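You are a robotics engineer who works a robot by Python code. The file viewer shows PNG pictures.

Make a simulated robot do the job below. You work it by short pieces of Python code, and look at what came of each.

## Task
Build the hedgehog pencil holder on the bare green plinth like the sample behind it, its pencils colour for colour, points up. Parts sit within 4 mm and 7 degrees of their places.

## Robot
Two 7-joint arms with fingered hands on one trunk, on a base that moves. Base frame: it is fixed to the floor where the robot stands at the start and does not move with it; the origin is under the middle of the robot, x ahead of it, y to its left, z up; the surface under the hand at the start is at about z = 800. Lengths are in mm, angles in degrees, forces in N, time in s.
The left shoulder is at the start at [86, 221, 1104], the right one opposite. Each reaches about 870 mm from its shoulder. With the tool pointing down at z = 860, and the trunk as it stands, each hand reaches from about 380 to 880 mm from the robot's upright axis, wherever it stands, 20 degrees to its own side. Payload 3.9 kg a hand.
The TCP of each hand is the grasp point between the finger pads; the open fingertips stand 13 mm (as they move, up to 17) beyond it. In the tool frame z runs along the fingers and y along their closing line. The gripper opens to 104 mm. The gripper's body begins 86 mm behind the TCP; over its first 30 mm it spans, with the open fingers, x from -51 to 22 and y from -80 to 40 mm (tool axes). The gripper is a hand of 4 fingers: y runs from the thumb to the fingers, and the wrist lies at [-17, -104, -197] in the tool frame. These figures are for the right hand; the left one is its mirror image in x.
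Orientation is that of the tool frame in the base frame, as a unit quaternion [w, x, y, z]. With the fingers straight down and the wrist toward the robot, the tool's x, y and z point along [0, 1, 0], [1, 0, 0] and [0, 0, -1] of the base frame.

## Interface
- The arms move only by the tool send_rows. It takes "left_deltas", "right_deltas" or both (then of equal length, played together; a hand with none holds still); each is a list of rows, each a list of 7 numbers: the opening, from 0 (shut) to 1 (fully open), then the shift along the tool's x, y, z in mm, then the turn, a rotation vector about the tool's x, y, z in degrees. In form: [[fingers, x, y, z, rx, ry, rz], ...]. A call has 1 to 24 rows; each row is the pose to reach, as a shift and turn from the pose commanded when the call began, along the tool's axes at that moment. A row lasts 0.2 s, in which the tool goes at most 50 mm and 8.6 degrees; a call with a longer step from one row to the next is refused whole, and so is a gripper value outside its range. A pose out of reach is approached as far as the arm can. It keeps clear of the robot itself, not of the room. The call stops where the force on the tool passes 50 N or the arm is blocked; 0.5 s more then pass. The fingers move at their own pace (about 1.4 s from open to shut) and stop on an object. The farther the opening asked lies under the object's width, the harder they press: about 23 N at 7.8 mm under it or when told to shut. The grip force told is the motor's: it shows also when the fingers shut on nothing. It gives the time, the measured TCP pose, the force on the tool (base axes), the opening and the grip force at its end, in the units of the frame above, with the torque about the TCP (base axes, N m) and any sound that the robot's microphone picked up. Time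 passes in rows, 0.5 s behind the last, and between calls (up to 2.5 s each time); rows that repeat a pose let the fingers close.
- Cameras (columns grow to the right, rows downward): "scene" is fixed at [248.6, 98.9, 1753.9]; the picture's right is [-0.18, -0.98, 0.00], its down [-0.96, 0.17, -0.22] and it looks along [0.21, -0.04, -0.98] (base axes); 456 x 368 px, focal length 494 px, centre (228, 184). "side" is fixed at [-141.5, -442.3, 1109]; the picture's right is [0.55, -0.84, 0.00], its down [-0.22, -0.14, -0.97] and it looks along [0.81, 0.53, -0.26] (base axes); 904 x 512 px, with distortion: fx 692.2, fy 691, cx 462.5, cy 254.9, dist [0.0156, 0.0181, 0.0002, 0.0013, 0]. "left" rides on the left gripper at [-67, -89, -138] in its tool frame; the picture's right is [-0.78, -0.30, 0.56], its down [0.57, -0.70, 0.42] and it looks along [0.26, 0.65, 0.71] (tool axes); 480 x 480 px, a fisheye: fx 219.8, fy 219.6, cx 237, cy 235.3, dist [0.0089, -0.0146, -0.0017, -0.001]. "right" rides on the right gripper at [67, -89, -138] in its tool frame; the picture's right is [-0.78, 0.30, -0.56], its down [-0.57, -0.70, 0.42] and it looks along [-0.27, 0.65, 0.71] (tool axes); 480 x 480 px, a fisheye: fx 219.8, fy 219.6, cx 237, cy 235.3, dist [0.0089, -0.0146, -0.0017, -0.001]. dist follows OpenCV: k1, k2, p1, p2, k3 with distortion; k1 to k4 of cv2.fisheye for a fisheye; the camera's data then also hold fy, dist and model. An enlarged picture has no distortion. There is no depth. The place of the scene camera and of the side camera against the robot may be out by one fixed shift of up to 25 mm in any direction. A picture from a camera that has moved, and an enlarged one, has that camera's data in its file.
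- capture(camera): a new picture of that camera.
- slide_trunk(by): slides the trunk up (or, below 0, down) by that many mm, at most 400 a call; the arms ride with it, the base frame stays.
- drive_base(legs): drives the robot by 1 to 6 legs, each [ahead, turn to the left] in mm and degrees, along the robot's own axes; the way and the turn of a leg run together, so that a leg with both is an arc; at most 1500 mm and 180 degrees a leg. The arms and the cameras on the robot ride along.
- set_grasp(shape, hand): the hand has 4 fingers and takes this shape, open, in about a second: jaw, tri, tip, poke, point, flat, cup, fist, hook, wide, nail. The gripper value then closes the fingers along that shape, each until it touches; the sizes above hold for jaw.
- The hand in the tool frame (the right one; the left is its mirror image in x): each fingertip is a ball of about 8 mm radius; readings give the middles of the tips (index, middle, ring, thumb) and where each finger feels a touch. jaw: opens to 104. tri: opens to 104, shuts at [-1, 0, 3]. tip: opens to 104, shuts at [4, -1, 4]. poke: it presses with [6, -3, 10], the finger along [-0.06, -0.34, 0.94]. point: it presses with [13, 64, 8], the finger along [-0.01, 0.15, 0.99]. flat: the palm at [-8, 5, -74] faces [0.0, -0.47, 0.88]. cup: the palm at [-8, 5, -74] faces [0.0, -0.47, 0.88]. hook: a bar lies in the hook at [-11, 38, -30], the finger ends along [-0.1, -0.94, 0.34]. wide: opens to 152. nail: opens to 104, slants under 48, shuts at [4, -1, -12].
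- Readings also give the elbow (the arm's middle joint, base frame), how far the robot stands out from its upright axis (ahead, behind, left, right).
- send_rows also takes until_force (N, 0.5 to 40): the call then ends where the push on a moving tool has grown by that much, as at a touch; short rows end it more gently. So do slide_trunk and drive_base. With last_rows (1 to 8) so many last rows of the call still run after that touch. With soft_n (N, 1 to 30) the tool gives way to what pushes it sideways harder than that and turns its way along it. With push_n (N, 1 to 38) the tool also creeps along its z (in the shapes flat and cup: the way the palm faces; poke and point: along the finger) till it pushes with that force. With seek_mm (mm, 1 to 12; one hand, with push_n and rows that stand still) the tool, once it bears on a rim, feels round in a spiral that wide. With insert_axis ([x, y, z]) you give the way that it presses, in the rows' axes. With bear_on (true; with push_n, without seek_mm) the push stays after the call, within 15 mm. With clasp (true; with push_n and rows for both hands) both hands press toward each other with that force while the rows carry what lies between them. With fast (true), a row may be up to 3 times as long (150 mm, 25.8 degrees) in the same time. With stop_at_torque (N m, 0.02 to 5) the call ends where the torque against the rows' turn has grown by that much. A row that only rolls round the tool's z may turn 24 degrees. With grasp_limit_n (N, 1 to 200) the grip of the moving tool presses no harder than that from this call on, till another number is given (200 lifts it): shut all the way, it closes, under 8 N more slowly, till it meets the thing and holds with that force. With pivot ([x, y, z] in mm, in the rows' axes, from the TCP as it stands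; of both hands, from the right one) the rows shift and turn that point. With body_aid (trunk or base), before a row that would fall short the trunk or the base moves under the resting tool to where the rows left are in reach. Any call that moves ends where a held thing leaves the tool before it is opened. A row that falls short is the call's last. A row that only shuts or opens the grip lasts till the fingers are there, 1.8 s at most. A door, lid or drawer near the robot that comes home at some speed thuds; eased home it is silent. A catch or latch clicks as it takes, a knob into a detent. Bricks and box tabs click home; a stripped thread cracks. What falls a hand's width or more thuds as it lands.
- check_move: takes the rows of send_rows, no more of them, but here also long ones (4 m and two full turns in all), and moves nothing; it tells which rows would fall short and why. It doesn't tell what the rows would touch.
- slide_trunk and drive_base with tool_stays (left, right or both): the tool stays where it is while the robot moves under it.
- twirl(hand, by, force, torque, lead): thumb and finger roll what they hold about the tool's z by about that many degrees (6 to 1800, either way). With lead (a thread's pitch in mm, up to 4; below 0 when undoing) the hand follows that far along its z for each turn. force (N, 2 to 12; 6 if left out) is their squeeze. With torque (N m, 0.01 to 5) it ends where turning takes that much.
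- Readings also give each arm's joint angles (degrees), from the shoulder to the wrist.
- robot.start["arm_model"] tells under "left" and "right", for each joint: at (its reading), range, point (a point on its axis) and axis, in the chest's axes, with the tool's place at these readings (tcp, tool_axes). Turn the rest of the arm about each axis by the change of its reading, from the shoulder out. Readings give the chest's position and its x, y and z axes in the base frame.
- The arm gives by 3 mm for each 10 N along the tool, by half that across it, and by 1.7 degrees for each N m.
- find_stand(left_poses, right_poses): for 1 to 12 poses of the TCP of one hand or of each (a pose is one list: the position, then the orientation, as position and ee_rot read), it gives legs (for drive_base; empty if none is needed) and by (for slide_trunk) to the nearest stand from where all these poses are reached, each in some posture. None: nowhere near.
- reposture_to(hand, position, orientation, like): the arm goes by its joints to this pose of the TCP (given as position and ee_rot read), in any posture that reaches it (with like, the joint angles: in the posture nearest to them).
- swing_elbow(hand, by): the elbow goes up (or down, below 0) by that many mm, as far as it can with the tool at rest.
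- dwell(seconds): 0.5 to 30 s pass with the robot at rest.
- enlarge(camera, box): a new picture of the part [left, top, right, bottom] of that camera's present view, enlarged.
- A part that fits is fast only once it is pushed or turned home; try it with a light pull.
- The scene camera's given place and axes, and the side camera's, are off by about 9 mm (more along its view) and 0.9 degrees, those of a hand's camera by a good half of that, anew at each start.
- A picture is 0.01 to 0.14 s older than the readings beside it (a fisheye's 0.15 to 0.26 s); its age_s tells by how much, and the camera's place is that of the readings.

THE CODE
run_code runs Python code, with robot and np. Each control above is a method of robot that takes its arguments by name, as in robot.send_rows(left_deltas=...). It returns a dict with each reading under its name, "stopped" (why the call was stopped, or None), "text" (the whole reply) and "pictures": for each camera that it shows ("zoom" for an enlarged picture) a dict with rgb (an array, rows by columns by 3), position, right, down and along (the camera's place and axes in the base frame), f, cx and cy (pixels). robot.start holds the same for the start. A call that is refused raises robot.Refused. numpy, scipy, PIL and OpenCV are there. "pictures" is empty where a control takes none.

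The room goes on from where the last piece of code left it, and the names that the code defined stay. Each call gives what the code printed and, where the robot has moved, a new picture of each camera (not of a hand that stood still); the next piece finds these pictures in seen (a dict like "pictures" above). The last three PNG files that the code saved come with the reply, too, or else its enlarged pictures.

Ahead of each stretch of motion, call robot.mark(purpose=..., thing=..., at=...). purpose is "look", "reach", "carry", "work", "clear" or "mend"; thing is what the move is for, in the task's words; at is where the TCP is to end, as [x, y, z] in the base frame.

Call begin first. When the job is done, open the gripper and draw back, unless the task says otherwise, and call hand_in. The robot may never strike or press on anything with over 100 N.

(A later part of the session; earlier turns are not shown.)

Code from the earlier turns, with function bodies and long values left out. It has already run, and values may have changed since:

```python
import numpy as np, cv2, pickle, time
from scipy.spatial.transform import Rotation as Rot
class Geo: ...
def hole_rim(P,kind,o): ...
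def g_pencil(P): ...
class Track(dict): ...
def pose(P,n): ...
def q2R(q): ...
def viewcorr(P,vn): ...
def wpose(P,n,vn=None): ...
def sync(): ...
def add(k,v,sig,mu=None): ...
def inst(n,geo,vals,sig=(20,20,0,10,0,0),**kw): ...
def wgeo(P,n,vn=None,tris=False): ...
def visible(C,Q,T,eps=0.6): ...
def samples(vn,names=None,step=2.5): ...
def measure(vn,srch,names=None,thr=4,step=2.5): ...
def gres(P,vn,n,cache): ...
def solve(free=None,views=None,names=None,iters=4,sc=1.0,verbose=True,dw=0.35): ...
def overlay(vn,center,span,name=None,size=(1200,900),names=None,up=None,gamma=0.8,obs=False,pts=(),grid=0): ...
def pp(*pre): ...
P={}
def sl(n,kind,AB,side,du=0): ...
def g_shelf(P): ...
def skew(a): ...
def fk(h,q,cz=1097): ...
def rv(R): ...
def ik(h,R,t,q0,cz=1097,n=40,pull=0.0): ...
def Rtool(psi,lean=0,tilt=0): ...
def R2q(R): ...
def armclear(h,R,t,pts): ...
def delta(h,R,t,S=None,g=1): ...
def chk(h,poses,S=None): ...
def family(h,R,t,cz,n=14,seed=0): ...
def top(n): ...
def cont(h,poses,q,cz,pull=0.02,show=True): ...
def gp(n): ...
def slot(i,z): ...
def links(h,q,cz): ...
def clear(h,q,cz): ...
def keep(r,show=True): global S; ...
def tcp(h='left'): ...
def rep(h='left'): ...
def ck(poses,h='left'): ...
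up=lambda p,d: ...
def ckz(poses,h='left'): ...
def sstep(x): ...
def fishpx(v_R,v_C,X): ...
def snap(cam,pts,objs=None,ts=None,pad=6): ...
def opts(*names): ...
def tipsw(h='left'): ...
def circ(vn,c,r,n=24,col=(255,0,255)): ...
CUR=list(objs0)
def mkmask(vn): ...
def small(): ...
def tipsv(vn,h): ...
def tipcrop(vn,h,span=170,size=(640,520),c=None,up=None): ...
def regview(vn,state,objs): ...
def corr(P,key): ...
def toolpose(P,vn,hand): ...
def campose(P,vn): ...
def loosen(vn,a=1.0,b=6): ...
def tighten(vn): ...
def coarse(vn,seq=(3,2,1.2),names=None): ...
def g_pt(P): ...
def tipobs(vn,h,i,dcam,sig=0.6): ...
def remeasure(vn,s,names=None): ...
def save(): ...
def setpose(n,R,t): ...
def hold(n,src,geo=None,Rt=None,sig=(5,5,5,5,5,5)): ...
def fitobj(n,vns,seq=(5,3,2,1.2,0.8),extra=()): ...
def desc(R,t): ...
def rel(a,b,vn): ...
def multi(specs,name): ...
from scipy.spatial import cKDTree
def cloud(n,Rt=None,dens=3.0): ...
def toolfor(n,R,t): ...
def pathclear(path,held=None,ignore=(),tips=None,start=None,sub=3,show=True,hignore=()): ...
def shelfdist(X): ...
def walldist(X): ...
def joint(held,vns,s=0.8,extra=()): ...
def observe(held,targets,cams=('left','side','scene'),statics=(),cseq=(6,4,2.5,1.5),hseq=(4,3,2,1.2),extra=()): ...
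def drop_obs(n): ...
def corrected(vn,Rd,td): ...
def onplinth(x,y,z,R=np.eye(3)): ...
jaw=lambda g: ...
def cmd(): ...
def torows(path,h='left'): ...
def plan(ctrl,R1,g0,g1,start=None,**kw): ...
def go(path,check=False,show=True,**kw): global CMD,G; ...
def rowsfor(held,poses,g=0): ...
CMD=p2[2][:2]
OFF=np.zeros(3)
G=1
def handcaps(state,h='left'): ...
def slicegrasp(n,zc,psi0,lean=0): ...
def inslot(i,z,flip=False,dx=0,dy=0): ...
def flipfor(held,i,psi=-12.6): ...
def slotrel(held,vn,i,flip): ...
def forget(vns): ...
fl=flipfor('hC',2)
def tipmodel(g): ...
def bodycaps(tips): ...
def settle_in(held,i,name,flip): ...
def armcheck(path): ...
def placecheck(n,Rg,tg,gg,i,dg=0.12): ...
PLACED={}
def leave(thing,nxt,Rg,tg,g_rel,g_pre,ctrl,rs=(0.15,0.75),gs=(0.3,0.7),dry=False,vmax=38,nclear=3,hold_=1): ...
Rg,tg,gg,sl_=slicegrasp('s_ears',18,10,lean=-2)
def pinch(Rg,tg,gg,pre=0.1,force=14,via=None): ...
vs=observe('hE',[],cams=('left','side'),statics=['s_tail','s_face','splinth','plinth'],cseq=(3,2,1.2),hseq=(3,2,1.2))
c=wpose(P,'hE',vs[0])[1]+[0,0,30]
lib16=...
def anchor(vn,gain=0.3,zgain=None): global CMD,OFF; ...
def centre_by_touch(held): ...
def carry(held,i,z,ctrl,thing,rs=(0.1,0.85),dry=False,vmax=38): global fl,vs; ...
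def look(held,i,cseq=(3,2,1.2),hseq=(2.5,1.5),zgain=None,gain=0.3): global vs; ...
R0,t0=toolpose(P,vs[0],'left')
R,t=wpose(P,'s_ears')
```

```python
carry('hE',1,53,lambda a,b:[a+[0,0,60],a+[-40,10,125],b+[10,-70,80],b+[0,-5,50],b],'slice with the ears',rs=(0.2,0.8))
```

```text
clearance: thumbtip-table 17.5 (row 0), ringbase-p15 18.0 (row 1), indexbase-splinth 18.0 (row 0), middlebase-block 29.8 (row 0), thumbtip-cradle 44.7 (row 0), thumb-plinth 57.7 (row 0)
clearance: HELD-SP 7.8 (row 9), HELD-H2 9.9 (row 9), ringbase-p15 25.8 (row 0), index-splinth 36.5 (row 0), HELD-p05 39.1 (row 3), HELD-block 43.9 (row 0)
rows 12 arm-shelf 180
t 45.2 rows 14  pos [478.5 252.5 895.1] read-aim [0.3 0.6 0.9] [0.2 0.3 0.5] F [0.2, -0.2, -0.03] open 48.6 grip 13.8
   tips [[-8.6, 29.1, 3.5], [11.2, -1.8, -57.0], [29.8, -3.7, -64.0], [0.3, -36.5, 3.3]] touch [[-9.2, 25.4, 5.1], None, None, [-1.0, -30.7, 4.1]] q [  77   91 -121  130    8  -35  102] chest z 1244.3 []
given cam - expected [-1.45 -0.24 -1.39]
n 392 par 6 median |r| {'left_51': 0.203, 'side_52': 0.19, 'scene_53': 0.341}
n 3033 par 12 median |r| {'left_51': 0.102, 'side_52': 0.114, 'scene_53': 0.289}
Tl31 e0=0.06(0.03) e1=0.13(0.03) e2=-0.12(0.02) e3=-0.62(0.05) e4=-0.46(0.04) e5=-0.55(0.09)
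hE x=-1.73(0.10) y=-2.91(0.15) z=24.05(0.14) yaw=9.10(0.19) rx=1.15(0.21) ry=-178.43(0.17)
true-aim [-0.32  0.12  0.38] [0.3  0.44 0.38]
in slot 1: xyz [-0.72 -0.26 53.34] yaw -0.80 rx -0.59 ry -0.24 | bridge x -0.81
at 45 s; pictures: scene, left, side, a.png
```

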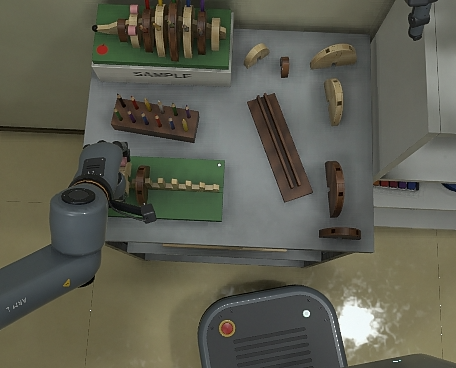

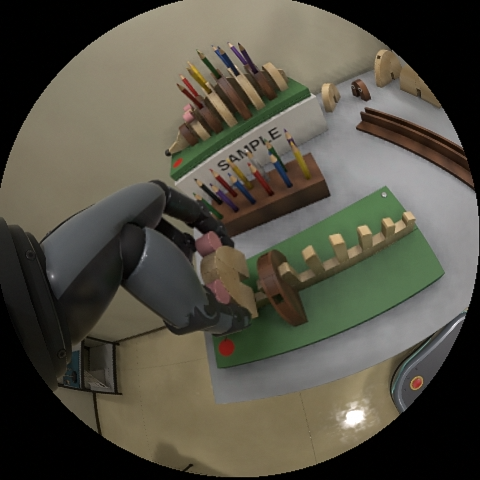

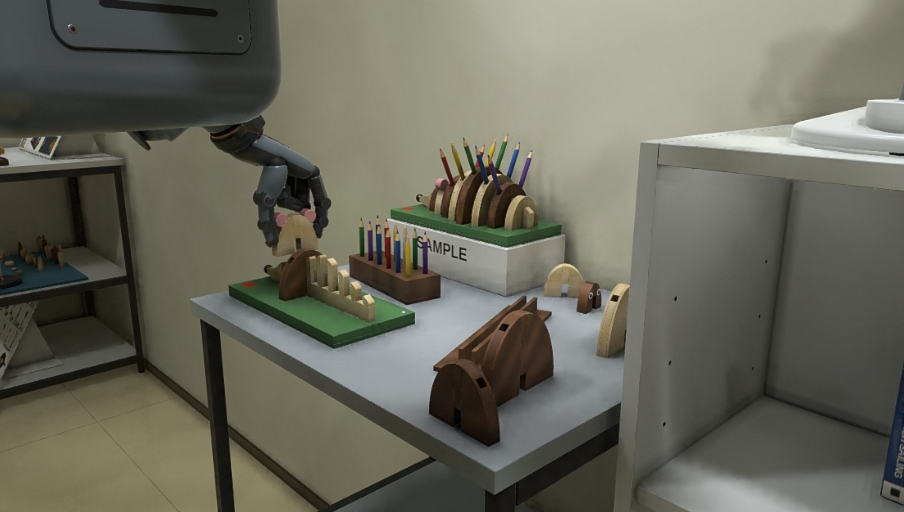

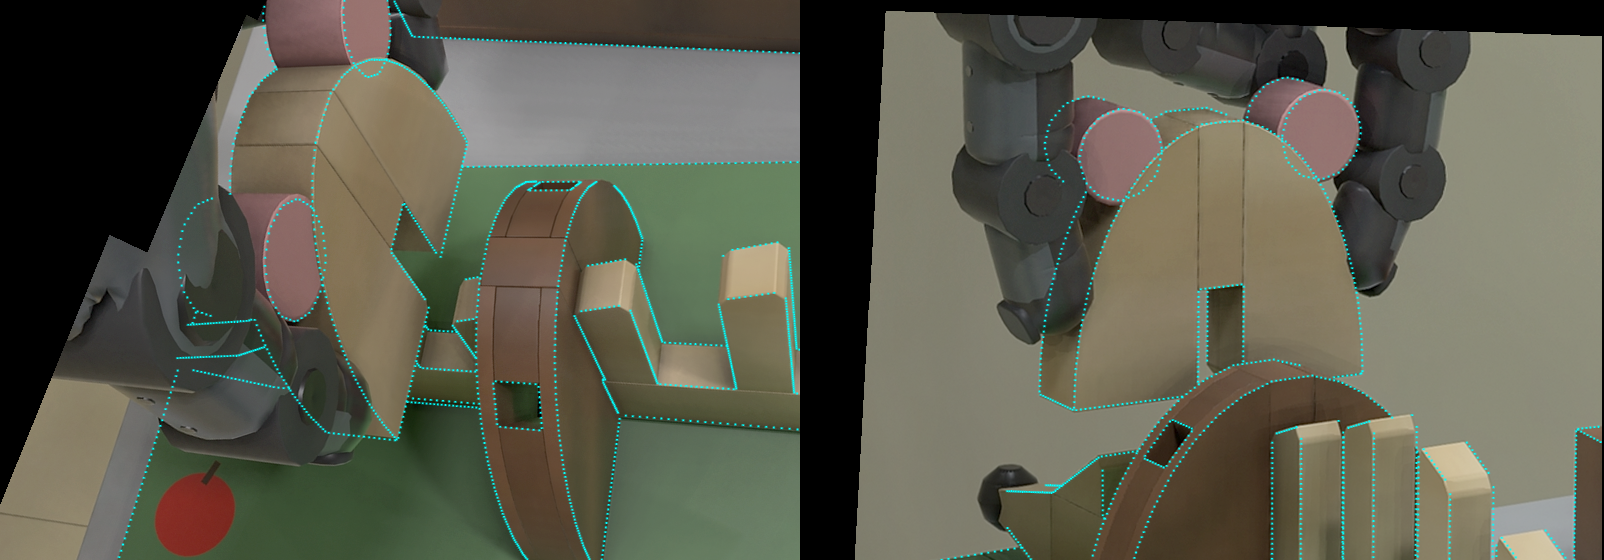

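```python
def insert(held,i,z0,f=4,zend=-3.5,step=5):
    n=int(np.ceil((z0-zend)/step)); zs=np.linspace(z0,zend,n+1)
    r=go(rowsfor(held,[inslot(i,z,fl) for z in zs],G),until_force=f)
    look(held,i,hseq=(3,2,1.2),zgain=0.7)
insert('hE',1,51)
```

```text
t 48.4 rows 12 STOP: stopped in row 12 (left hand): the force on the tool changed pos [476.9 252.2 841.8] read-aim [-0.8  0.9  4.1] [-0.   0.2 -0.2] F [-0.1, 0.8, 1.0] open 49.2 grip 14.4
   tips [[-8.6, 29.1, 3.5], [11.2, -1.8, -57.0], [29.8, -3.7, -64.0], [0.2, -36.9, 2.3]] touch [[-9.3, 25.2, 5.5], None, None, [-1.3, -31.9, 3.5]] q [  69   84 -120  122   -3  -36  113] chest z 1245.0 []
given cam - expected [-0.56 -1.68 -1.02]
n 157 par 6 median |r| {'left_54': 0.142, 'side_55': 0.187, 'scene_56': 0.04}
n 3135 par 12 median |r| {'left_54': 0.111, 'side_55': 0.163, 'scene_56': 0.303}
Tl33 e0=0.16(0.02) e1=-0.10(0.02) e2=0.15(0.01) e3=-0.12(0.05) e4=-0.95(0.03) e5=-0.50(0.07)
hE x=-1.70(0.29) y=-2.55(0.28) z=24.00(0.21) yaw=8.63(0.28) rx=1.09(0.31) ry=-178.49(0.35)
true-aim [-0.91 -0.03 -0.54] [ 0.14  0.08 -0.03]
in slot 1: xyz [ 0.08 -0.57  0.1 ] yaw 0.44 rx -0.06 ry 0.05 | bridge x 0.10
at 48 s; pictures: scene, left, side, a.png
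```

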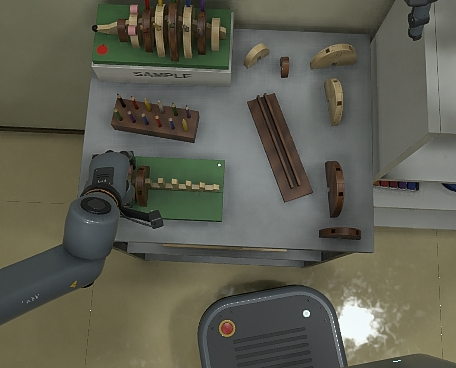

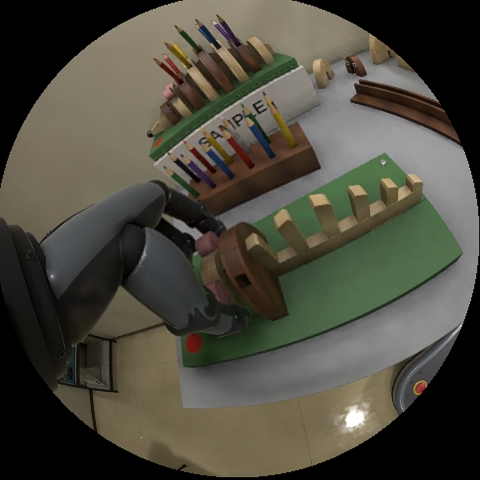

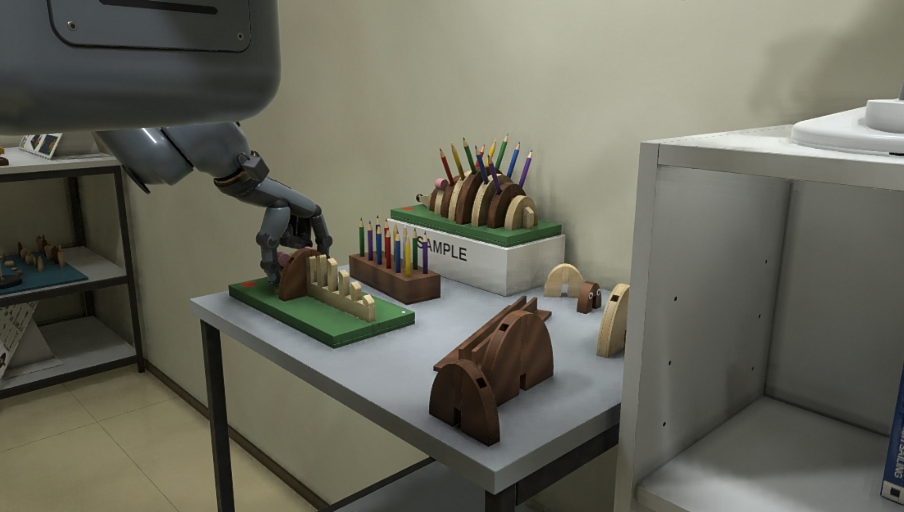

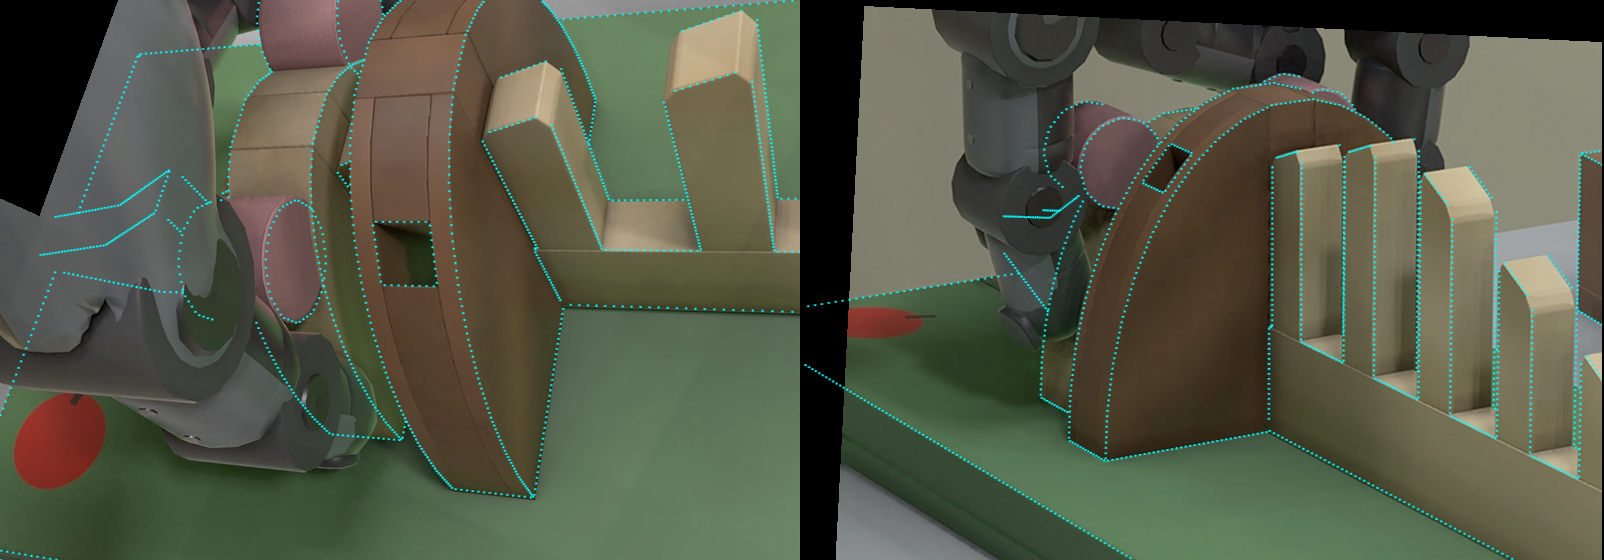

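```python
settle_in('hE',1,'H1',fl)
Rg,tg,gg,sl_=slicegrasp('s_face',17,-7); t0=CMD[1]; print(desc(Rg,tg),gg,sl_)
ctrl=[t0+[0,0,55],t0+[5,-15,100],[540,60,950],tg+[-25,20,95],tg+[0,0,50],tg]
p=leave('slice with the ears','face slice',Rg,tg,0.72,gg+0.17,ctrl,dry=True)
placecheck('s_face',Rg,tg,gg,0)
cont('left',[('face',Rg,tg)],S['left_joint angles'],1244);
```

```text
xyz [672.54 -87.38 823.51] yaw -86.65 rx 1.22 ry 179.77 0.314162614711393 14.64145807895623
clearance: middlebase-H1 2.9 (row 0), thumbtip-H2 7.6 (row 0), thumbtip-table 34.5 (row 0), thumbtip-SP 48.1 (row 3), indextip-p03 49.3 (row 3), index-p02 61.0 (row 2)
clearance: thumbtip-s_face 7.2 (row 11), ringbase-s_tail 7.3 (row 11), thumbtip-table 10.5 (row 11), indexbase-wall 33.9 (row 11), indextip-p05 37.9 (row 1), indextip-p04 41.0 (row 0)
rows 16 arm-shelf 78
place clearance: thumb-H1 6.7 (row 1), middle-SP 20.0 (row 1), thumbtip-table 26.2 (row 2), palm-H2 106.6 (row 0), indexbase-wall 300.7 (row 2), cam-shelf 412.6 (row 0)
face     err   0.0 mar  31(j2) q [  75    8 -103   55   45  -51   96] elbow [ 360  171 1163] fore 184 hand 184 cam 108
at 48 s; pictures: none, as the robot has not moved
```

```python
ctrl=[t0+[0,0,55],t0+[5,-15,100],[540,60,950],tg+[-25,20,105],tg+[0,0,60],tg+[0,0,15]]
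r=leave('slice with the ears','face slice',Rg,tg,0.72,gg+0.17,ctrl,hold_=2)
forget(vs); vs=observe(None,['s_face','s_tail'],cams=('left',),statics=['s_LA','s_LB'],cseq=(5,3,2,1.2)); anchor(vs[0])
multi([(vs[0],tg,170,(800,600))],'a')
```

```text
clearance: middlebase-H1 2.9 (row 0), thumbtip-H2 7.6 (row 0), thumbtip-table 34.4 (row 0), thumbtip-SP 48.2 (row 3), indextip-p03 49.7 (row 3), index-p02 61.0 (row 2)
clearance: thumbtip-s_face 12.0 (row 11), ringbase-s_tail 21.5 (row 11), thumbtip-table 25.5 (row 11), indexbase-wall 33.9 (row 11), indextip-p05 38.2 (row 1), indextip-p04 41.2 (row 0)
rows 16 arm-shelf 78
t 53.6 rows 15  pos [672.4 -89.5 839.8] read-aim [-0.1 -2.1  1.3] [-0.4 -0.   0.1] F [0.35, -0.23, -0.15] open 49.6 grip 0.1
   tips [[-10.1, 31.3, 4.3], [11.4, -4.1, -45.7], [30.0, -7.2, -53.3], [-0.1, -34.3, 2.3]] touch None q [  80    9 -108   58   50  -50   99] chest z 1247.5 []
given cam - expected [-0.2  -0.99 -0.24]
n 490 par 6 median |r| {'left_57': 0.055}
Tl35 e0=0.23(0.05) e1=0.08(0.09) e2=0.08(0.03) e3=0.87(0.07) e4=0.06(0.03) e5=-1.05(0.10)
true-aim [ 0.73 -2.06  0.24] [-0.14  0.07  0.14]
at 54 s; pictures: scene, left, side, a.png
```

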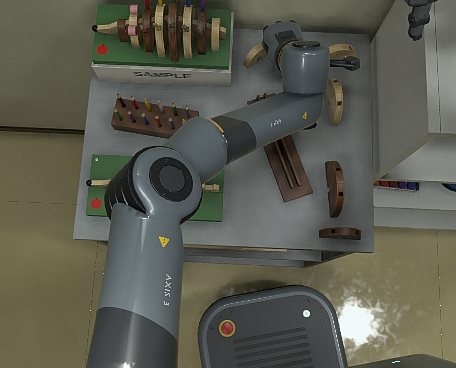

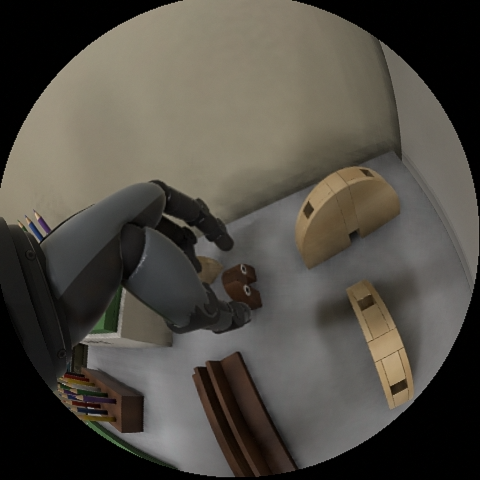

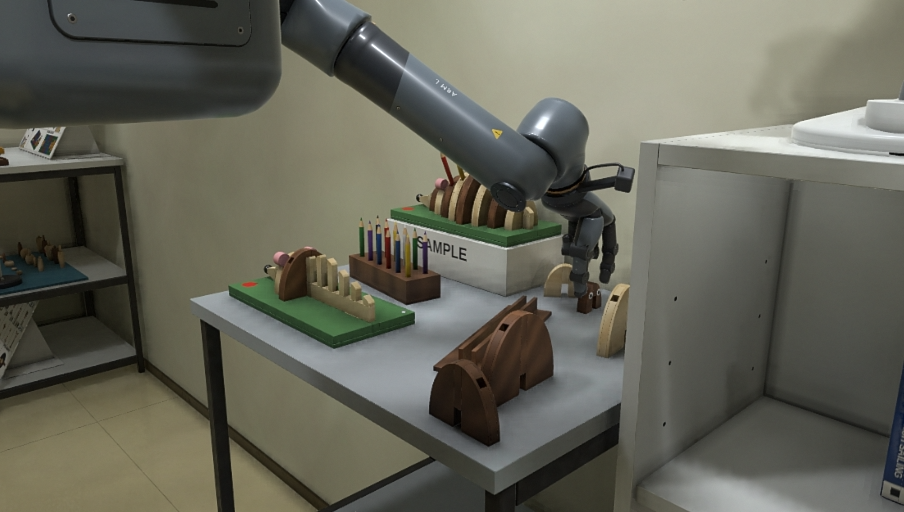

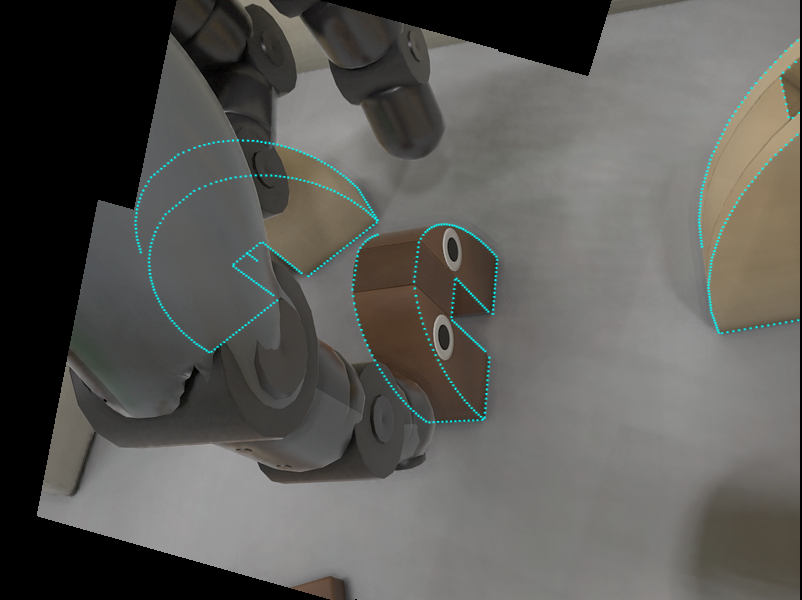

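```python
def grab(held,src,Rg,tg,gg,pre=0.12,force=14):
    r=pinch(Rg,tg,gg,pre=pre,force=force)
    R,t=wpose(P,src); hold(held,src); setpose(held,Rg.T@R,Rg.T@(t-tg))
    T=S.get('left_touch')
    ok=bool(T and T[0] and T[3] and S['left_gripper_force']>force*0.7 and not T[1] and not T[2])
    if ok: centre_by_touch(held)
    print('grip ok',ok); return ok
if grab('hF','s_face',Rg,tg,gg):
    carry('hF',0,46,lambda a,b:[a+[0,0,60],a+[-50,10,125],[540,80,955],b+[15,-40,85],b+[0,5,50],b],'face slice',rs=(0.2,0.8))
```

```text
t 55.8 rows 5  pos [670.6 -88.1 823.9] read-aim [-1.9 -0.7  0.4] [-0.3 -0.1  0.1] F [0.03, 0.34, 0.05] open 29.9 grip 14.0
   tips [[-8.9, 22.7, 4.0], [11.8, -3.4, -51.2], [30.3, -7.0, -58.8], [0.7, -21.9, 1.6]] touch [[-8.0, 17.7, 4.1], None, None, [0.4, -16.6, 3.8]] q [  78    8 -109   56   48  -48  100] chest z 1247.5 []
grip ok True
clearance: ringbase-s_tail 12.3 (row 0), indextip-table 16.4 (row 0), thumbtip-cradle 34.8 (row 0), indexbase-wall 37.7 (row 0), palm-x_spine 63.9 (row 0), cam-shelf 65.2 (row 0)
clearance: HELD-SP 8.1 (row 14), HELD-H1 11.4 (row 14), HELD-s_tail 39.4 (row 0), HELD-p05 43.8 (row 7), HELD-H2 44.8 (row 12), indexbase-wall 49.4 (row 0)
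rows 17 arm-shelf 78
t 59.8 rows 19  pos [478.3 281.6 884.7] read-aim [-1.9  3.4 -0.5] [ 0.2 -0.   0.2] F [0.24, -0.04, -0.3] open 29.4 grip 14.4
   tips [[-8.6, 20.4, 3.5], [10.0, -1.7, -57.2], [29.5, -4.0, -63.3], [-0.9, -23.2, 2.9]] touch [[-9.0, 17.3, 5.3], None, None, [-2.2, -16.6, 4.7]] q [  75   92 -122  128    4  -36  105] chest z 1245.3 []
given cam - expected [-0.72 -0.64  0.52]
n 204 par 6 median |r| {'left_58': 0.066, 'side_59': 0.12, 'scene_60': 0.12}
n 3957 par 12 median |r| {'left_58': 0.11, 'side_59': 0.123, 'scene_60': 0.306}
Tl37 e0=0.11(0.01) e1=0.16(0.02) e2=0.01(0.01) e3=0.42(0.04) e4=-0.28(0.02) e5=-0.36(0.08)
hF x=-4.61(0.13) y=-0.55(0.20) z=21.94(0.20) yaw=11.42(0.38) rx=1.95(0.60) ry=180.13(0.45)
true-aim [-1.44  3.1  -0.89] [0.28 0.16 0.2 ]
in slot 0: xyz [-2.8  -2.68 45.18] yaw -0.44 rx -0.93 ry 0.38 | bridge x -2.66
at 60 s; pictures: scene, left, side, a.png
```

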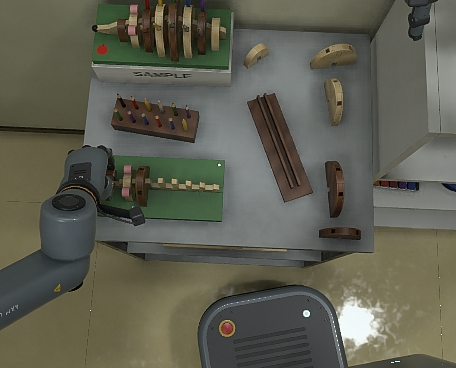

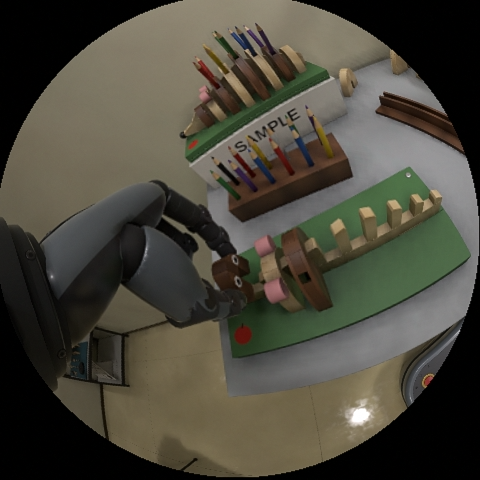

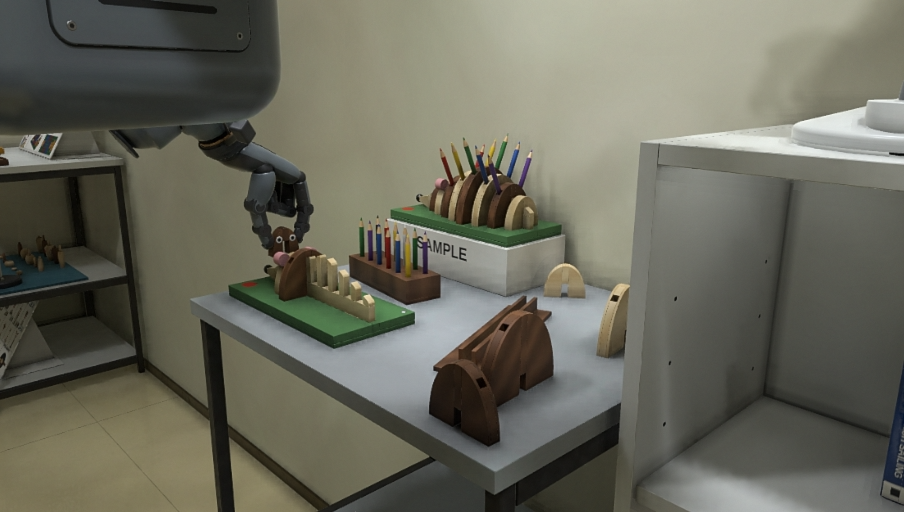

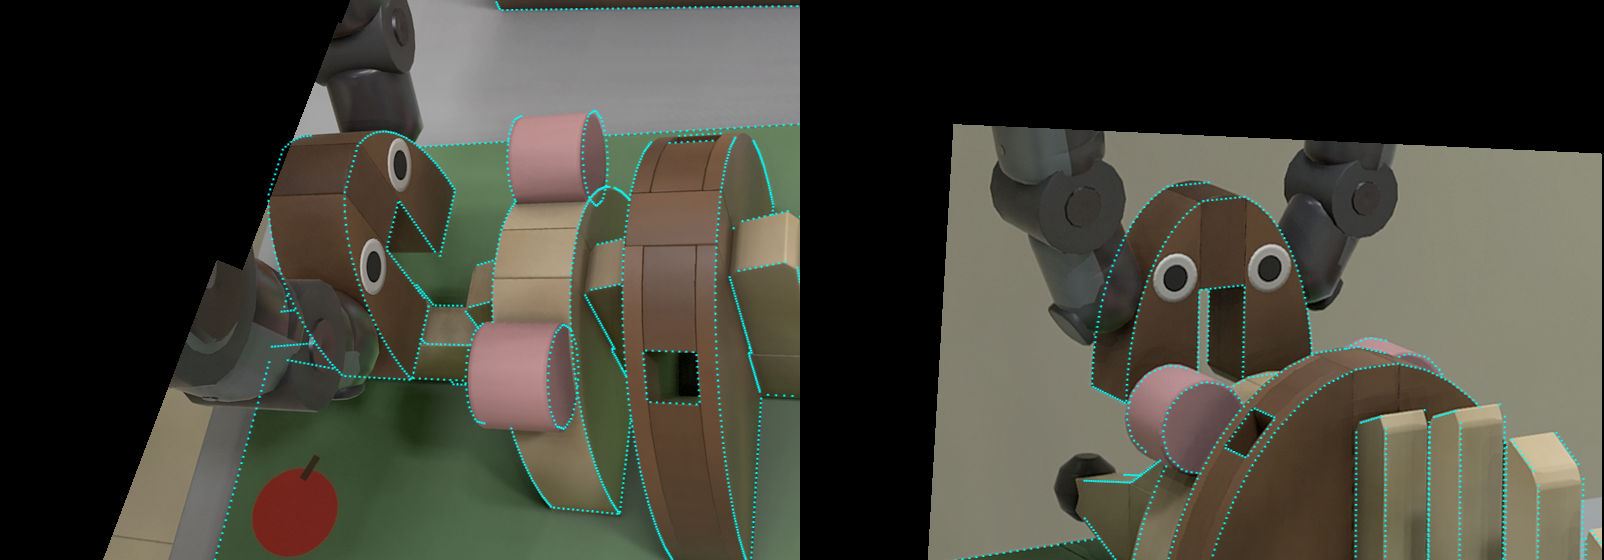

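```python
def lower(held,i,zs,f=3):
    r=go(rowsfor(held,[inslot(i,z,fl) for z in zs],G),until_force=f)
    look(held,i,gain=0.6)
lower('hF',0,[44.5,42.5,38,33,28,24,23.5,23.5])
```

```text
t 61.7 rows 8  pos [479.3 279.3 862.8] read-aim [-1.1  1.1  0.2] [-0.2 -0.1  0.2] F [-0.2, -0.2, 0.0] open 28.7 grip 14.0
   tips [[-8.6, 20.4, 3.5], [10.0, -1.7, -57.2], [29.5, -4.0, -63.3], [1.1, -21.7, 2.9]] touch [[-8.3, 16.8, 4.6], None, None, [-0.8, -17.0, 4.2]] q [  70   89 -120  124   -2  -36  111] chest z 1245.3 []
given cam - expected [-0.04 -1.48 -0.43]
n 140 par 6 median |r| {'left_61': 0.133, 'side_62': 0.246, 'scene_63': 0.075}
n 3892 par 12 median |r| {'left_61': 0.127, 'side_62': 0.142, 'scene_63': 0.293}
Tl39 e0=0.12(0.01) e1=0.01(0.02) e2=-0.09(0.01) e3=-0.11(0.05) e4=-1.10(0.02) e5=-0.15(0.07)
hF x=-3.66(0.29) y=-0.13(0.33) z=22.94(0.25) yaw=13.51(0.52) rx=3.04(0.80) ry=179.66(0.72)
true-aim [-1.19 -0.03  0.03] [-0.07 -0.13  0.09]
in slot 0: xyz [-0.71 -0.83 22.54] yaw -2.00 rx -0.94 ry -0.44 | bridge x -0.85
at 62 s; pictures: scene, left, side, a.png
```

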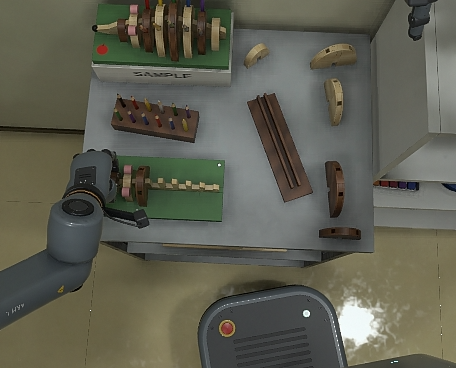

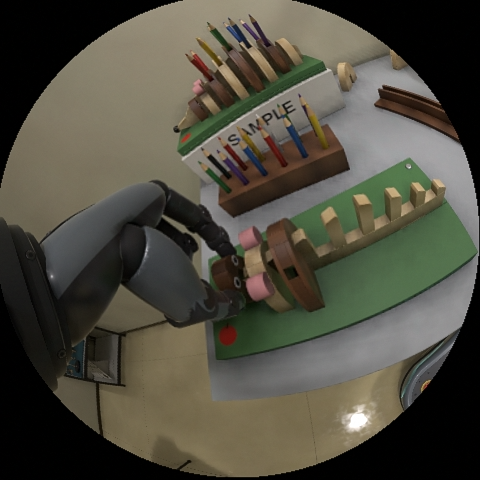

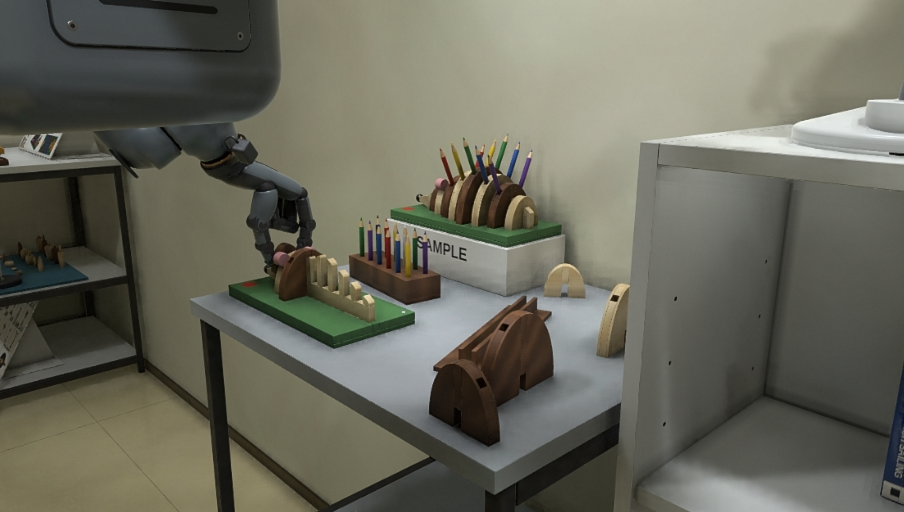

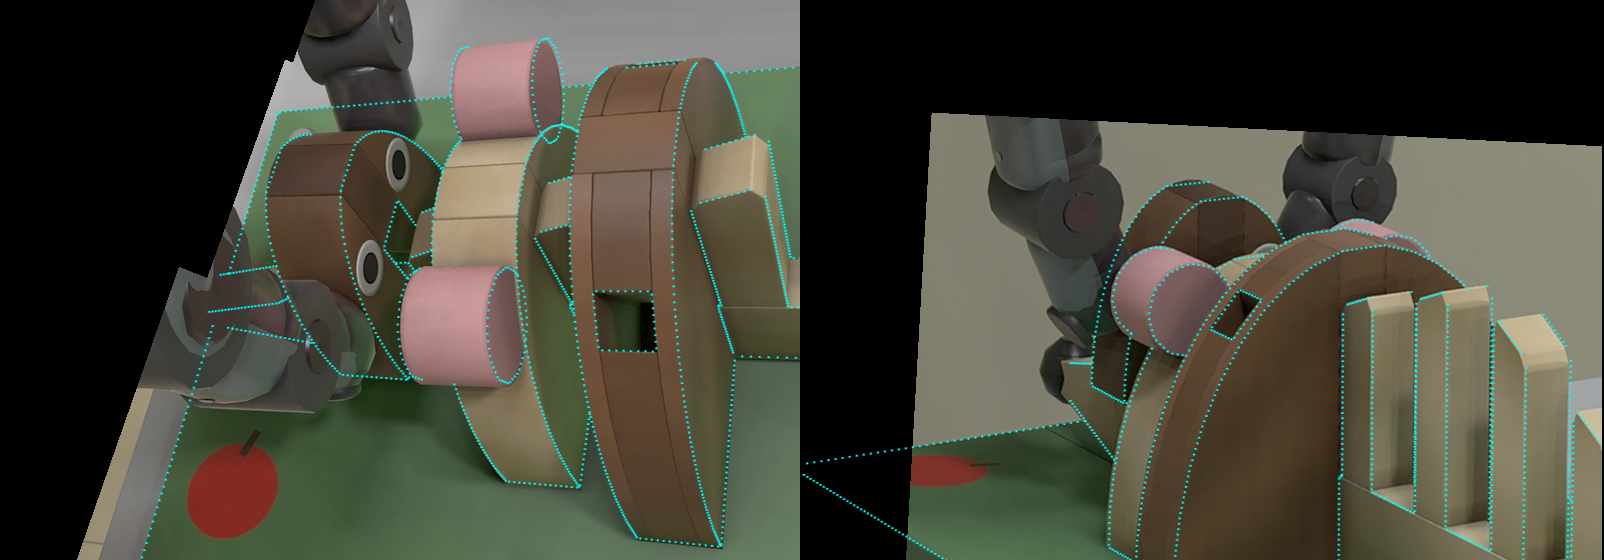

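```python
def ex(): return ('SP.',)+tuple(n+'.' for n in PLACED.values())
loosen(vs[0],0.3,3); joint('hF',vs,0.9,ex()); pp('hF','SP',*PLACED.values()); slotrel('hF',vs[0],0,fl)
overlay(vs[2],inslot(3,20)[1],300,'a',(1400,600),up=[1,-.2,0]);
src=open('lib16.py').read().replace("cseq=cseq,hseq=hseq)","cseq=cseq,hseq=hseq,extra=ex())"); exec(src)
```

```text
n 3897 par 30 median |r| {'left_61': 0.081, 'side_62': 0.063, 'scene_63': 0.067}
Tl39 e0=0.14(0.01) e1=-0.07(0.02) e2=-0.07(0.01) e3=-0.37(0.05) e4=-1.11(0.03) e5=-0.21(0.07)
hF x=-3.67(0.30) y=0.01(0.36) z=22.94(0.25) yaw=13.43(0.56) rx=2.97(0.85) ry=179.59(0.73)
SP x=15.82(0.05) y=-0.19(0.07) z=0.17(0.07) yaw=-0.01(0.04) rx=-0.07(0.09) ry=-0.01(0.06)
H2 x=-37.22(0.09) y=-0.06(0.14) z=0.15(0.13) yaw=0.06(0.10) rx=-0.06(0.20) ry=-0.10(0.12)
H1 x=-62.34(0.15) y=-0.35(0.16) z=0.13(0.18) yaw=0.43(0.17) rx=-0.09(0.24) ry=-0.09(0.18)
in slot 0: xyz [-0.63 -0.38 22.54] yaw -1.93 rx -0.80 ry -0.48 | bridge x -0.79
at 62 s; pictures: a.png
```

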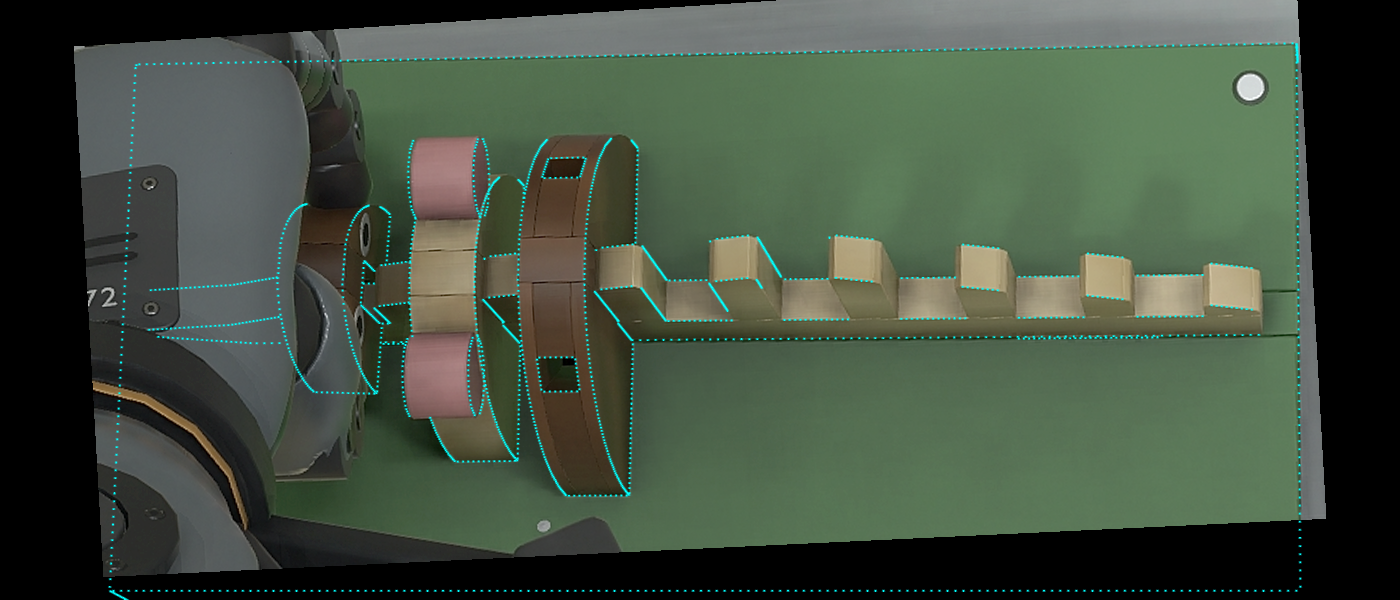

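```python
insert('hF',0,21.5,step=4)
```

```text
t 64.0 rows 8 STOP: stopped in row 8 (left hand): the force on the tool changed  pos [478.3 276.6 840.9] read-aim [-0.4 -0.8  4.3] [ 0.  -0.2 -0.1] F [0.7, 0.8, 1.4] open 28.8 grip 14.3
   tips [[-8.6, 20.4, 3.5], [10.0, -1.7, -57.2], [29.5, -4.0, -63.3], [0.4, -20.8, 2.3]] touch [[-7.9, 17.3, 4.7], None, None, [-2.4, -17.6, 4.9]] q [  67   86 -120  121   -7  -38  118] chest z 1245.1 []
given cam - expected [0.44 2.08 0.04]
n 38 par 6 median |r| {'left_64': 0.158, 'side_65': 0.167, 'scene_66': 0.63}
n 3352 par 30 median |r| {'left_64': 0.075, 'side_65': 0.058, 'scene_66': 0.072}
Tl41 e0=0.01(0.02) e1=-0.03(0.02) e2=0.04(0.01) e3=0.08(0.06) e4=1.26(0.03) e5=-1.15(0.07)
hF x=-5.42(1.24) y=-0.70(0.82) z=19.92(1.24) yaw=9.72(1.85) rx=-0.34(2.28) ry=181.16(1.69)
true-aim [-0.29  0.51 -1.18] [ 0.04 -0.2  -0.09]
in slot 0: xyz [ 1.48 -0.71  2.59] yaw 3.58 rx 3.53 ry 1.45 | bridge x 2.06
at 64 s; pictures: scene, left, side, a.png
```

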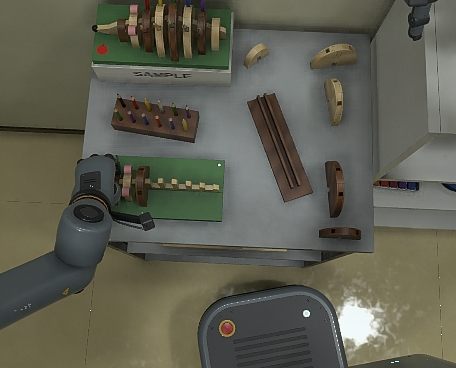

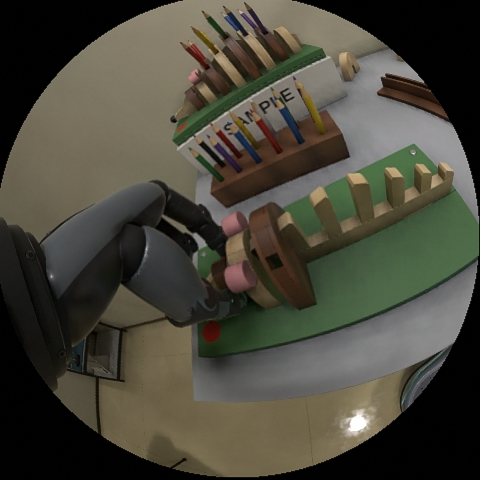

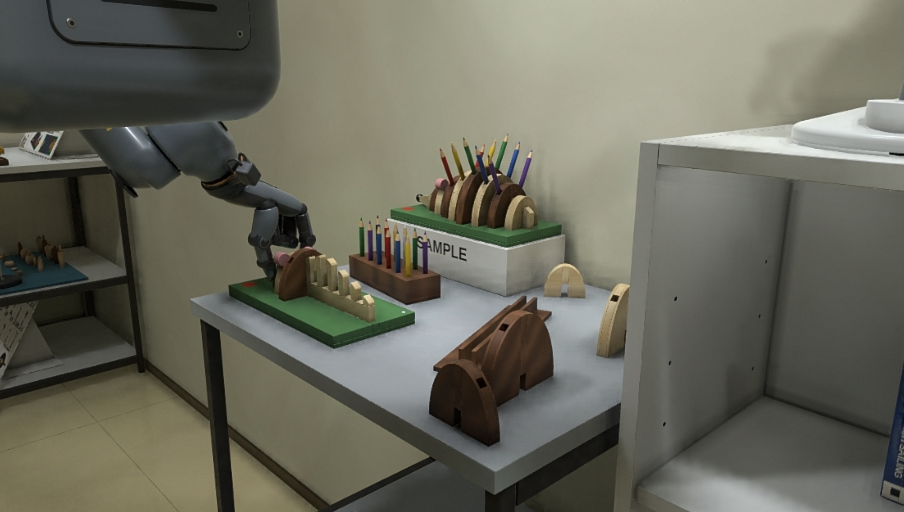

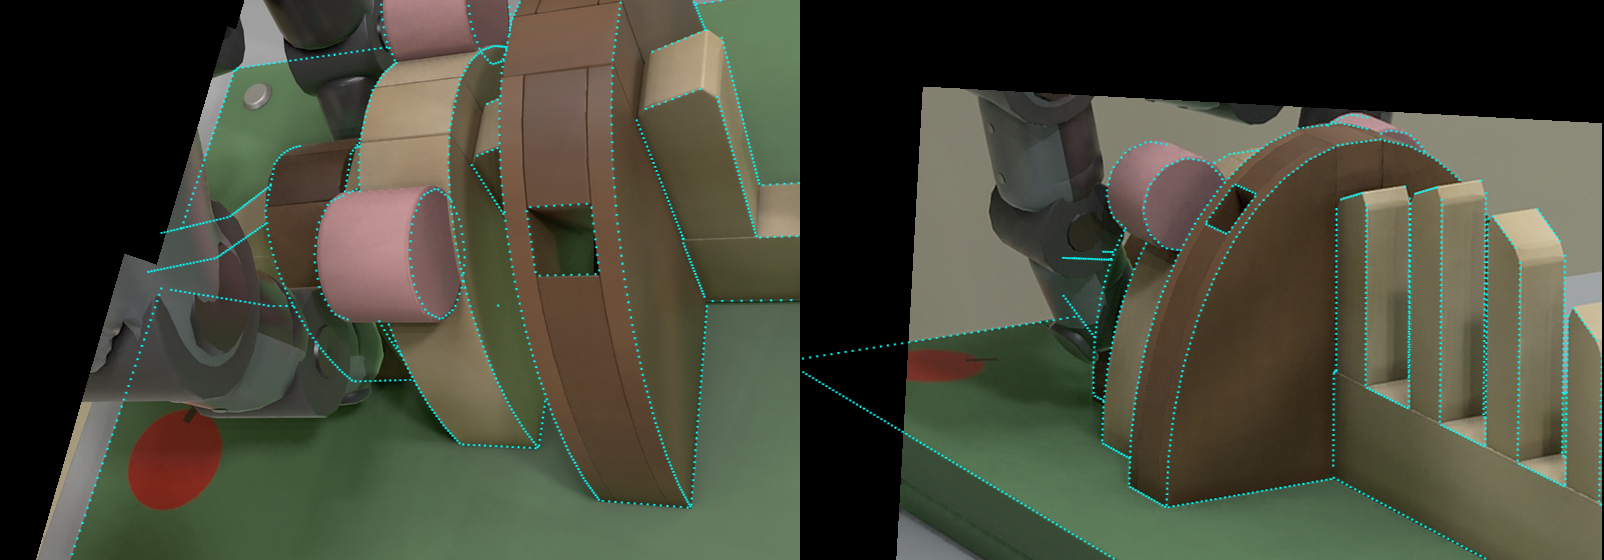

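```python
settle_in('hF',0,'H0',fl)
for lean in(15,22,28,34):
    for zc in(22,):
        Rg,tg,gg,sl_=slicegrasp('s_tail',zc,-63,lean=lean); print(lean,zc,round(sl_),end=' ')
        pathclear([(Rg,tg,gg+0.03)],tips=tipmodel,start=(Rg,tg),g0=gg+.15,ignore=('s_tail',))
        X=cloud('s_tail',dens=1.5); tr=cKDTree(X); print('    ',{nm:round(float(tr.query((a+(b-a)*np.linspace(0,1,12)[:,None])@Rg.T+tg)[0].min()-r_),1) for a,b,r_,nm in bodycaps(tipmodel(gg))[:10]})
        placecheck('s_tail',Rg,tg,gg,7); q=cont('left',[('tail',Rg,tg)],S['left_joint angles'],1244)
        for k,(a,b,r_) in links('left',q,1244).items():
            Y=a+(b-a)*np.linspace(0,1,20)[:,None]; print(k,round(cKDTree(np.concatenate([cloud(n) for n in CUR if n.startswith('x_')])).query(Y)[0].min()-r_),end=' ')
        print()
```

```text
15 22 19 clearance: thumb-splinth 15.1 (row 0), thumbtip-table 15.8 (row 0), wrist-x_p6n 23.2 (row 0), ringbase-wall 25.0 (row 0), palm-x_spine 43.8 (row 0), palm-x_s7 45.1 (row 0)
     {'indextip': -0.7, 'index': 11.5, 'indexbase': 28.9, 'thumbtip': -1.2, 'thumb': 11.7, 'thumbMP': 32.4, 'thumbbase': 41.7, 'middletip': 18.9, 'middle': 14.2, 'middlebase': 14.3}
place clearance: thumbtip-plinth 16.1 (row 2), middle-SP 18.8 (row 1), thumbtip-table 31.5 (row 2), cam-s_D 131.3 (row 1), cam-s_BB 164.5 (row 1), cam-shelf 226.5 (row 0)
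tail     err   0.0 mar  15(j3) q [  86   16 -132   55   33   -1   76] elbow [ 377  203 1216] fore 304 hand 261 cam 242
upper 318 fore 53 wrist 35 hand 9 cam 119 
22 22 19 clearance: thumbtip-table 15.7 (row 0), thumb-splinth 16.7 (row 0), ringbase-wall 29.9 (row 0), wrist-x_p6n 40.9 (row 0), palm-x_spine 52.4 (row 0), palm-x_s7 56.5 (row 0)
     {'indextip': -0.7, 'index': 11.2, 'indexbase': 28.6, 'thumbtip': -1.2, 'thumb': 11.3, 'thumbMP': 32.4, 'thumbbase': 41.8, 'middletip': 19.0, 'middle': 14.8, 'middlebase': 14.9}
place clearance: thumbtip-plinth 15.9 (row 2), thumbtip-SP 20.1 (row 1), thumbtip-table 31.4 (row 2), cam-s_D 109.1 (row 1), cam-s_BB 156.6 (row 1), cam-shelf 214.8 (row 0)
tail     err   0.0 mar  24(j3) q [  82   19 -123   58   22  -11   74] elbow [ 375  220 1204] fore 289 hand 253 cam 233
upper 317 fore 73 wrist 56 hand 20 cam 129 
28 22 19 clearance: thumbtip-table 15.6 (row 0), thumbtip-splinth 16.9 (row 0), ringbase-wall 34.3 (row 0), wrist-x_p6n 58.2 (row 0), palm-x_spine 60.2 (row 0), indexbase-s_LA 65.6 (row 0)
     {'indextip': -0.7, 'index': 10.9, 'indexbase': 28.5, 'thumbtip': -1.2, 'thumb': 11.0, 'thumbMP': 32.6, 'thumbbase': 42.0, 'middletip': 18.6, 'middle': 14.7, 'middlebase': 15.2}
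place clearance: thumbtip-plinth 15.9 (row 2), thumbtip-SP 20.1 (row 1), thumbtip-table 31.3 (row 2), cam-s_D 90.4 (row 1), cam-s_BB 141.1 (row 1), cam-shelf 206.4 (row 0)
tail     err   0.0 mar  28(j3) q [  80   20 -119   60   14  -18   74] elbow [ 373  227 1194] fore 277 hand 246 cam 227
upper 316 fore 88 wrist 75 hand 29 cam 137 
34 22 19 clearance: thumbtip-table 15.5 (row 0), thumbtip-splinth 16.8 (row 0), indextip-wall 37.5 (row 0), cam-cradle 57.7 (row 0), indexbase-s_LA 62.0 (row 0), palm-x_spine 68.1 (row 0)
     {'indextip': -0.7, 'index': 10.6, 'indexbase': 28.6, 'thumbtip': -1.2, 'thumb': 10.8, 'thumbMP': 33.0, 'thumbbase': 42.4, 'middletip': 18.1, 'middle': 14.2, 'middlebase': 15.1}
place clearance: thumbtip-plinth 15.8 (row 2), thumbtip-SP 20.1 (row 1), thumbtip-table 31.2 (row 2), cam-s_D 72.2 (row 1), cam-s_BB 131.9 (row 1), cam-shelf 199.5 (row 0)
tail     err   0.0 mar  30(j3) q [  78   20 -117   61    7  -25   75] elbow [ 371  229 1185] fore 266 hand 239 cam 222
upper 315 fore 102 wrist 92 hand 38 cam 144
at 64 s; pictures: none, as the robot has not moved
```

```python
def foreclear(path):
    X=np.concatenate([cloud(n) for n in CUR if n.startswith('x_p') or n.startswith('H') or n.startswith('p')and n!='plinth']); tr=cKDTree(X); q=np.array(S['left_joint angles']); w=1e9
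    for R,t,g in path:
        q,e,_=ik('left',R,t,q,S['chest position'][2],n=6,pull=0.01)
        for k,(a,b,r_) in links('left',q,S['chest position'][2]).items():
            if k in('fore','wrist','upper'): w=min(w,tr.query(a+(b-a)*np.linspace(0,1,20)[:,None])[0].min()-r_)
    print('forearm to parts %.0f'%w)
Rg,tg,gg,sl_=slicegrasp('s_tail',21,-63,lean=29); t0=CMD[1]; print(desc(Rg,tg),gg)
ctrl=[t0+[0,0,60],t0+[3,-15,110],[530,60,960],tg+[-70,-15,100],tg+[-15,-8,50],tg+[-3,-2,15]]
p=leave('face slice','tail slice',Rg,tg,0.42,gg+0.15,ctrl,dry=True,rs=(0.18,0.8)); foreclear(p)
```

```text
xyz [706.1  -39.14 829.81] yaw -145.57 rx 5.06 ry -151.39 0.4654432706428823
clearance: indextip-H0 5.1 (row 0), thumbtip-H1 5.6 (row 1), thumbtip-table 31.5 (row 0), thumbtip-H2 40.8 (row 3), index-p02 81.3 (row 3), cam-SP 118.4 (row 0)
clearance: thumbtip-s_tail 11.0 (row 12), thumb-splinth 19.4 (row 12), thumbtip-table 29.3 (row 12), ringbase-wall 37.5 (row 12), thumbtip-H2 50.7 (row 0), indextip-p05 53.0 (row 2)
rows 17 arm-shelf 185
forearm to parts 65
at 64 s; pictures: none, as the robot has not moved
```

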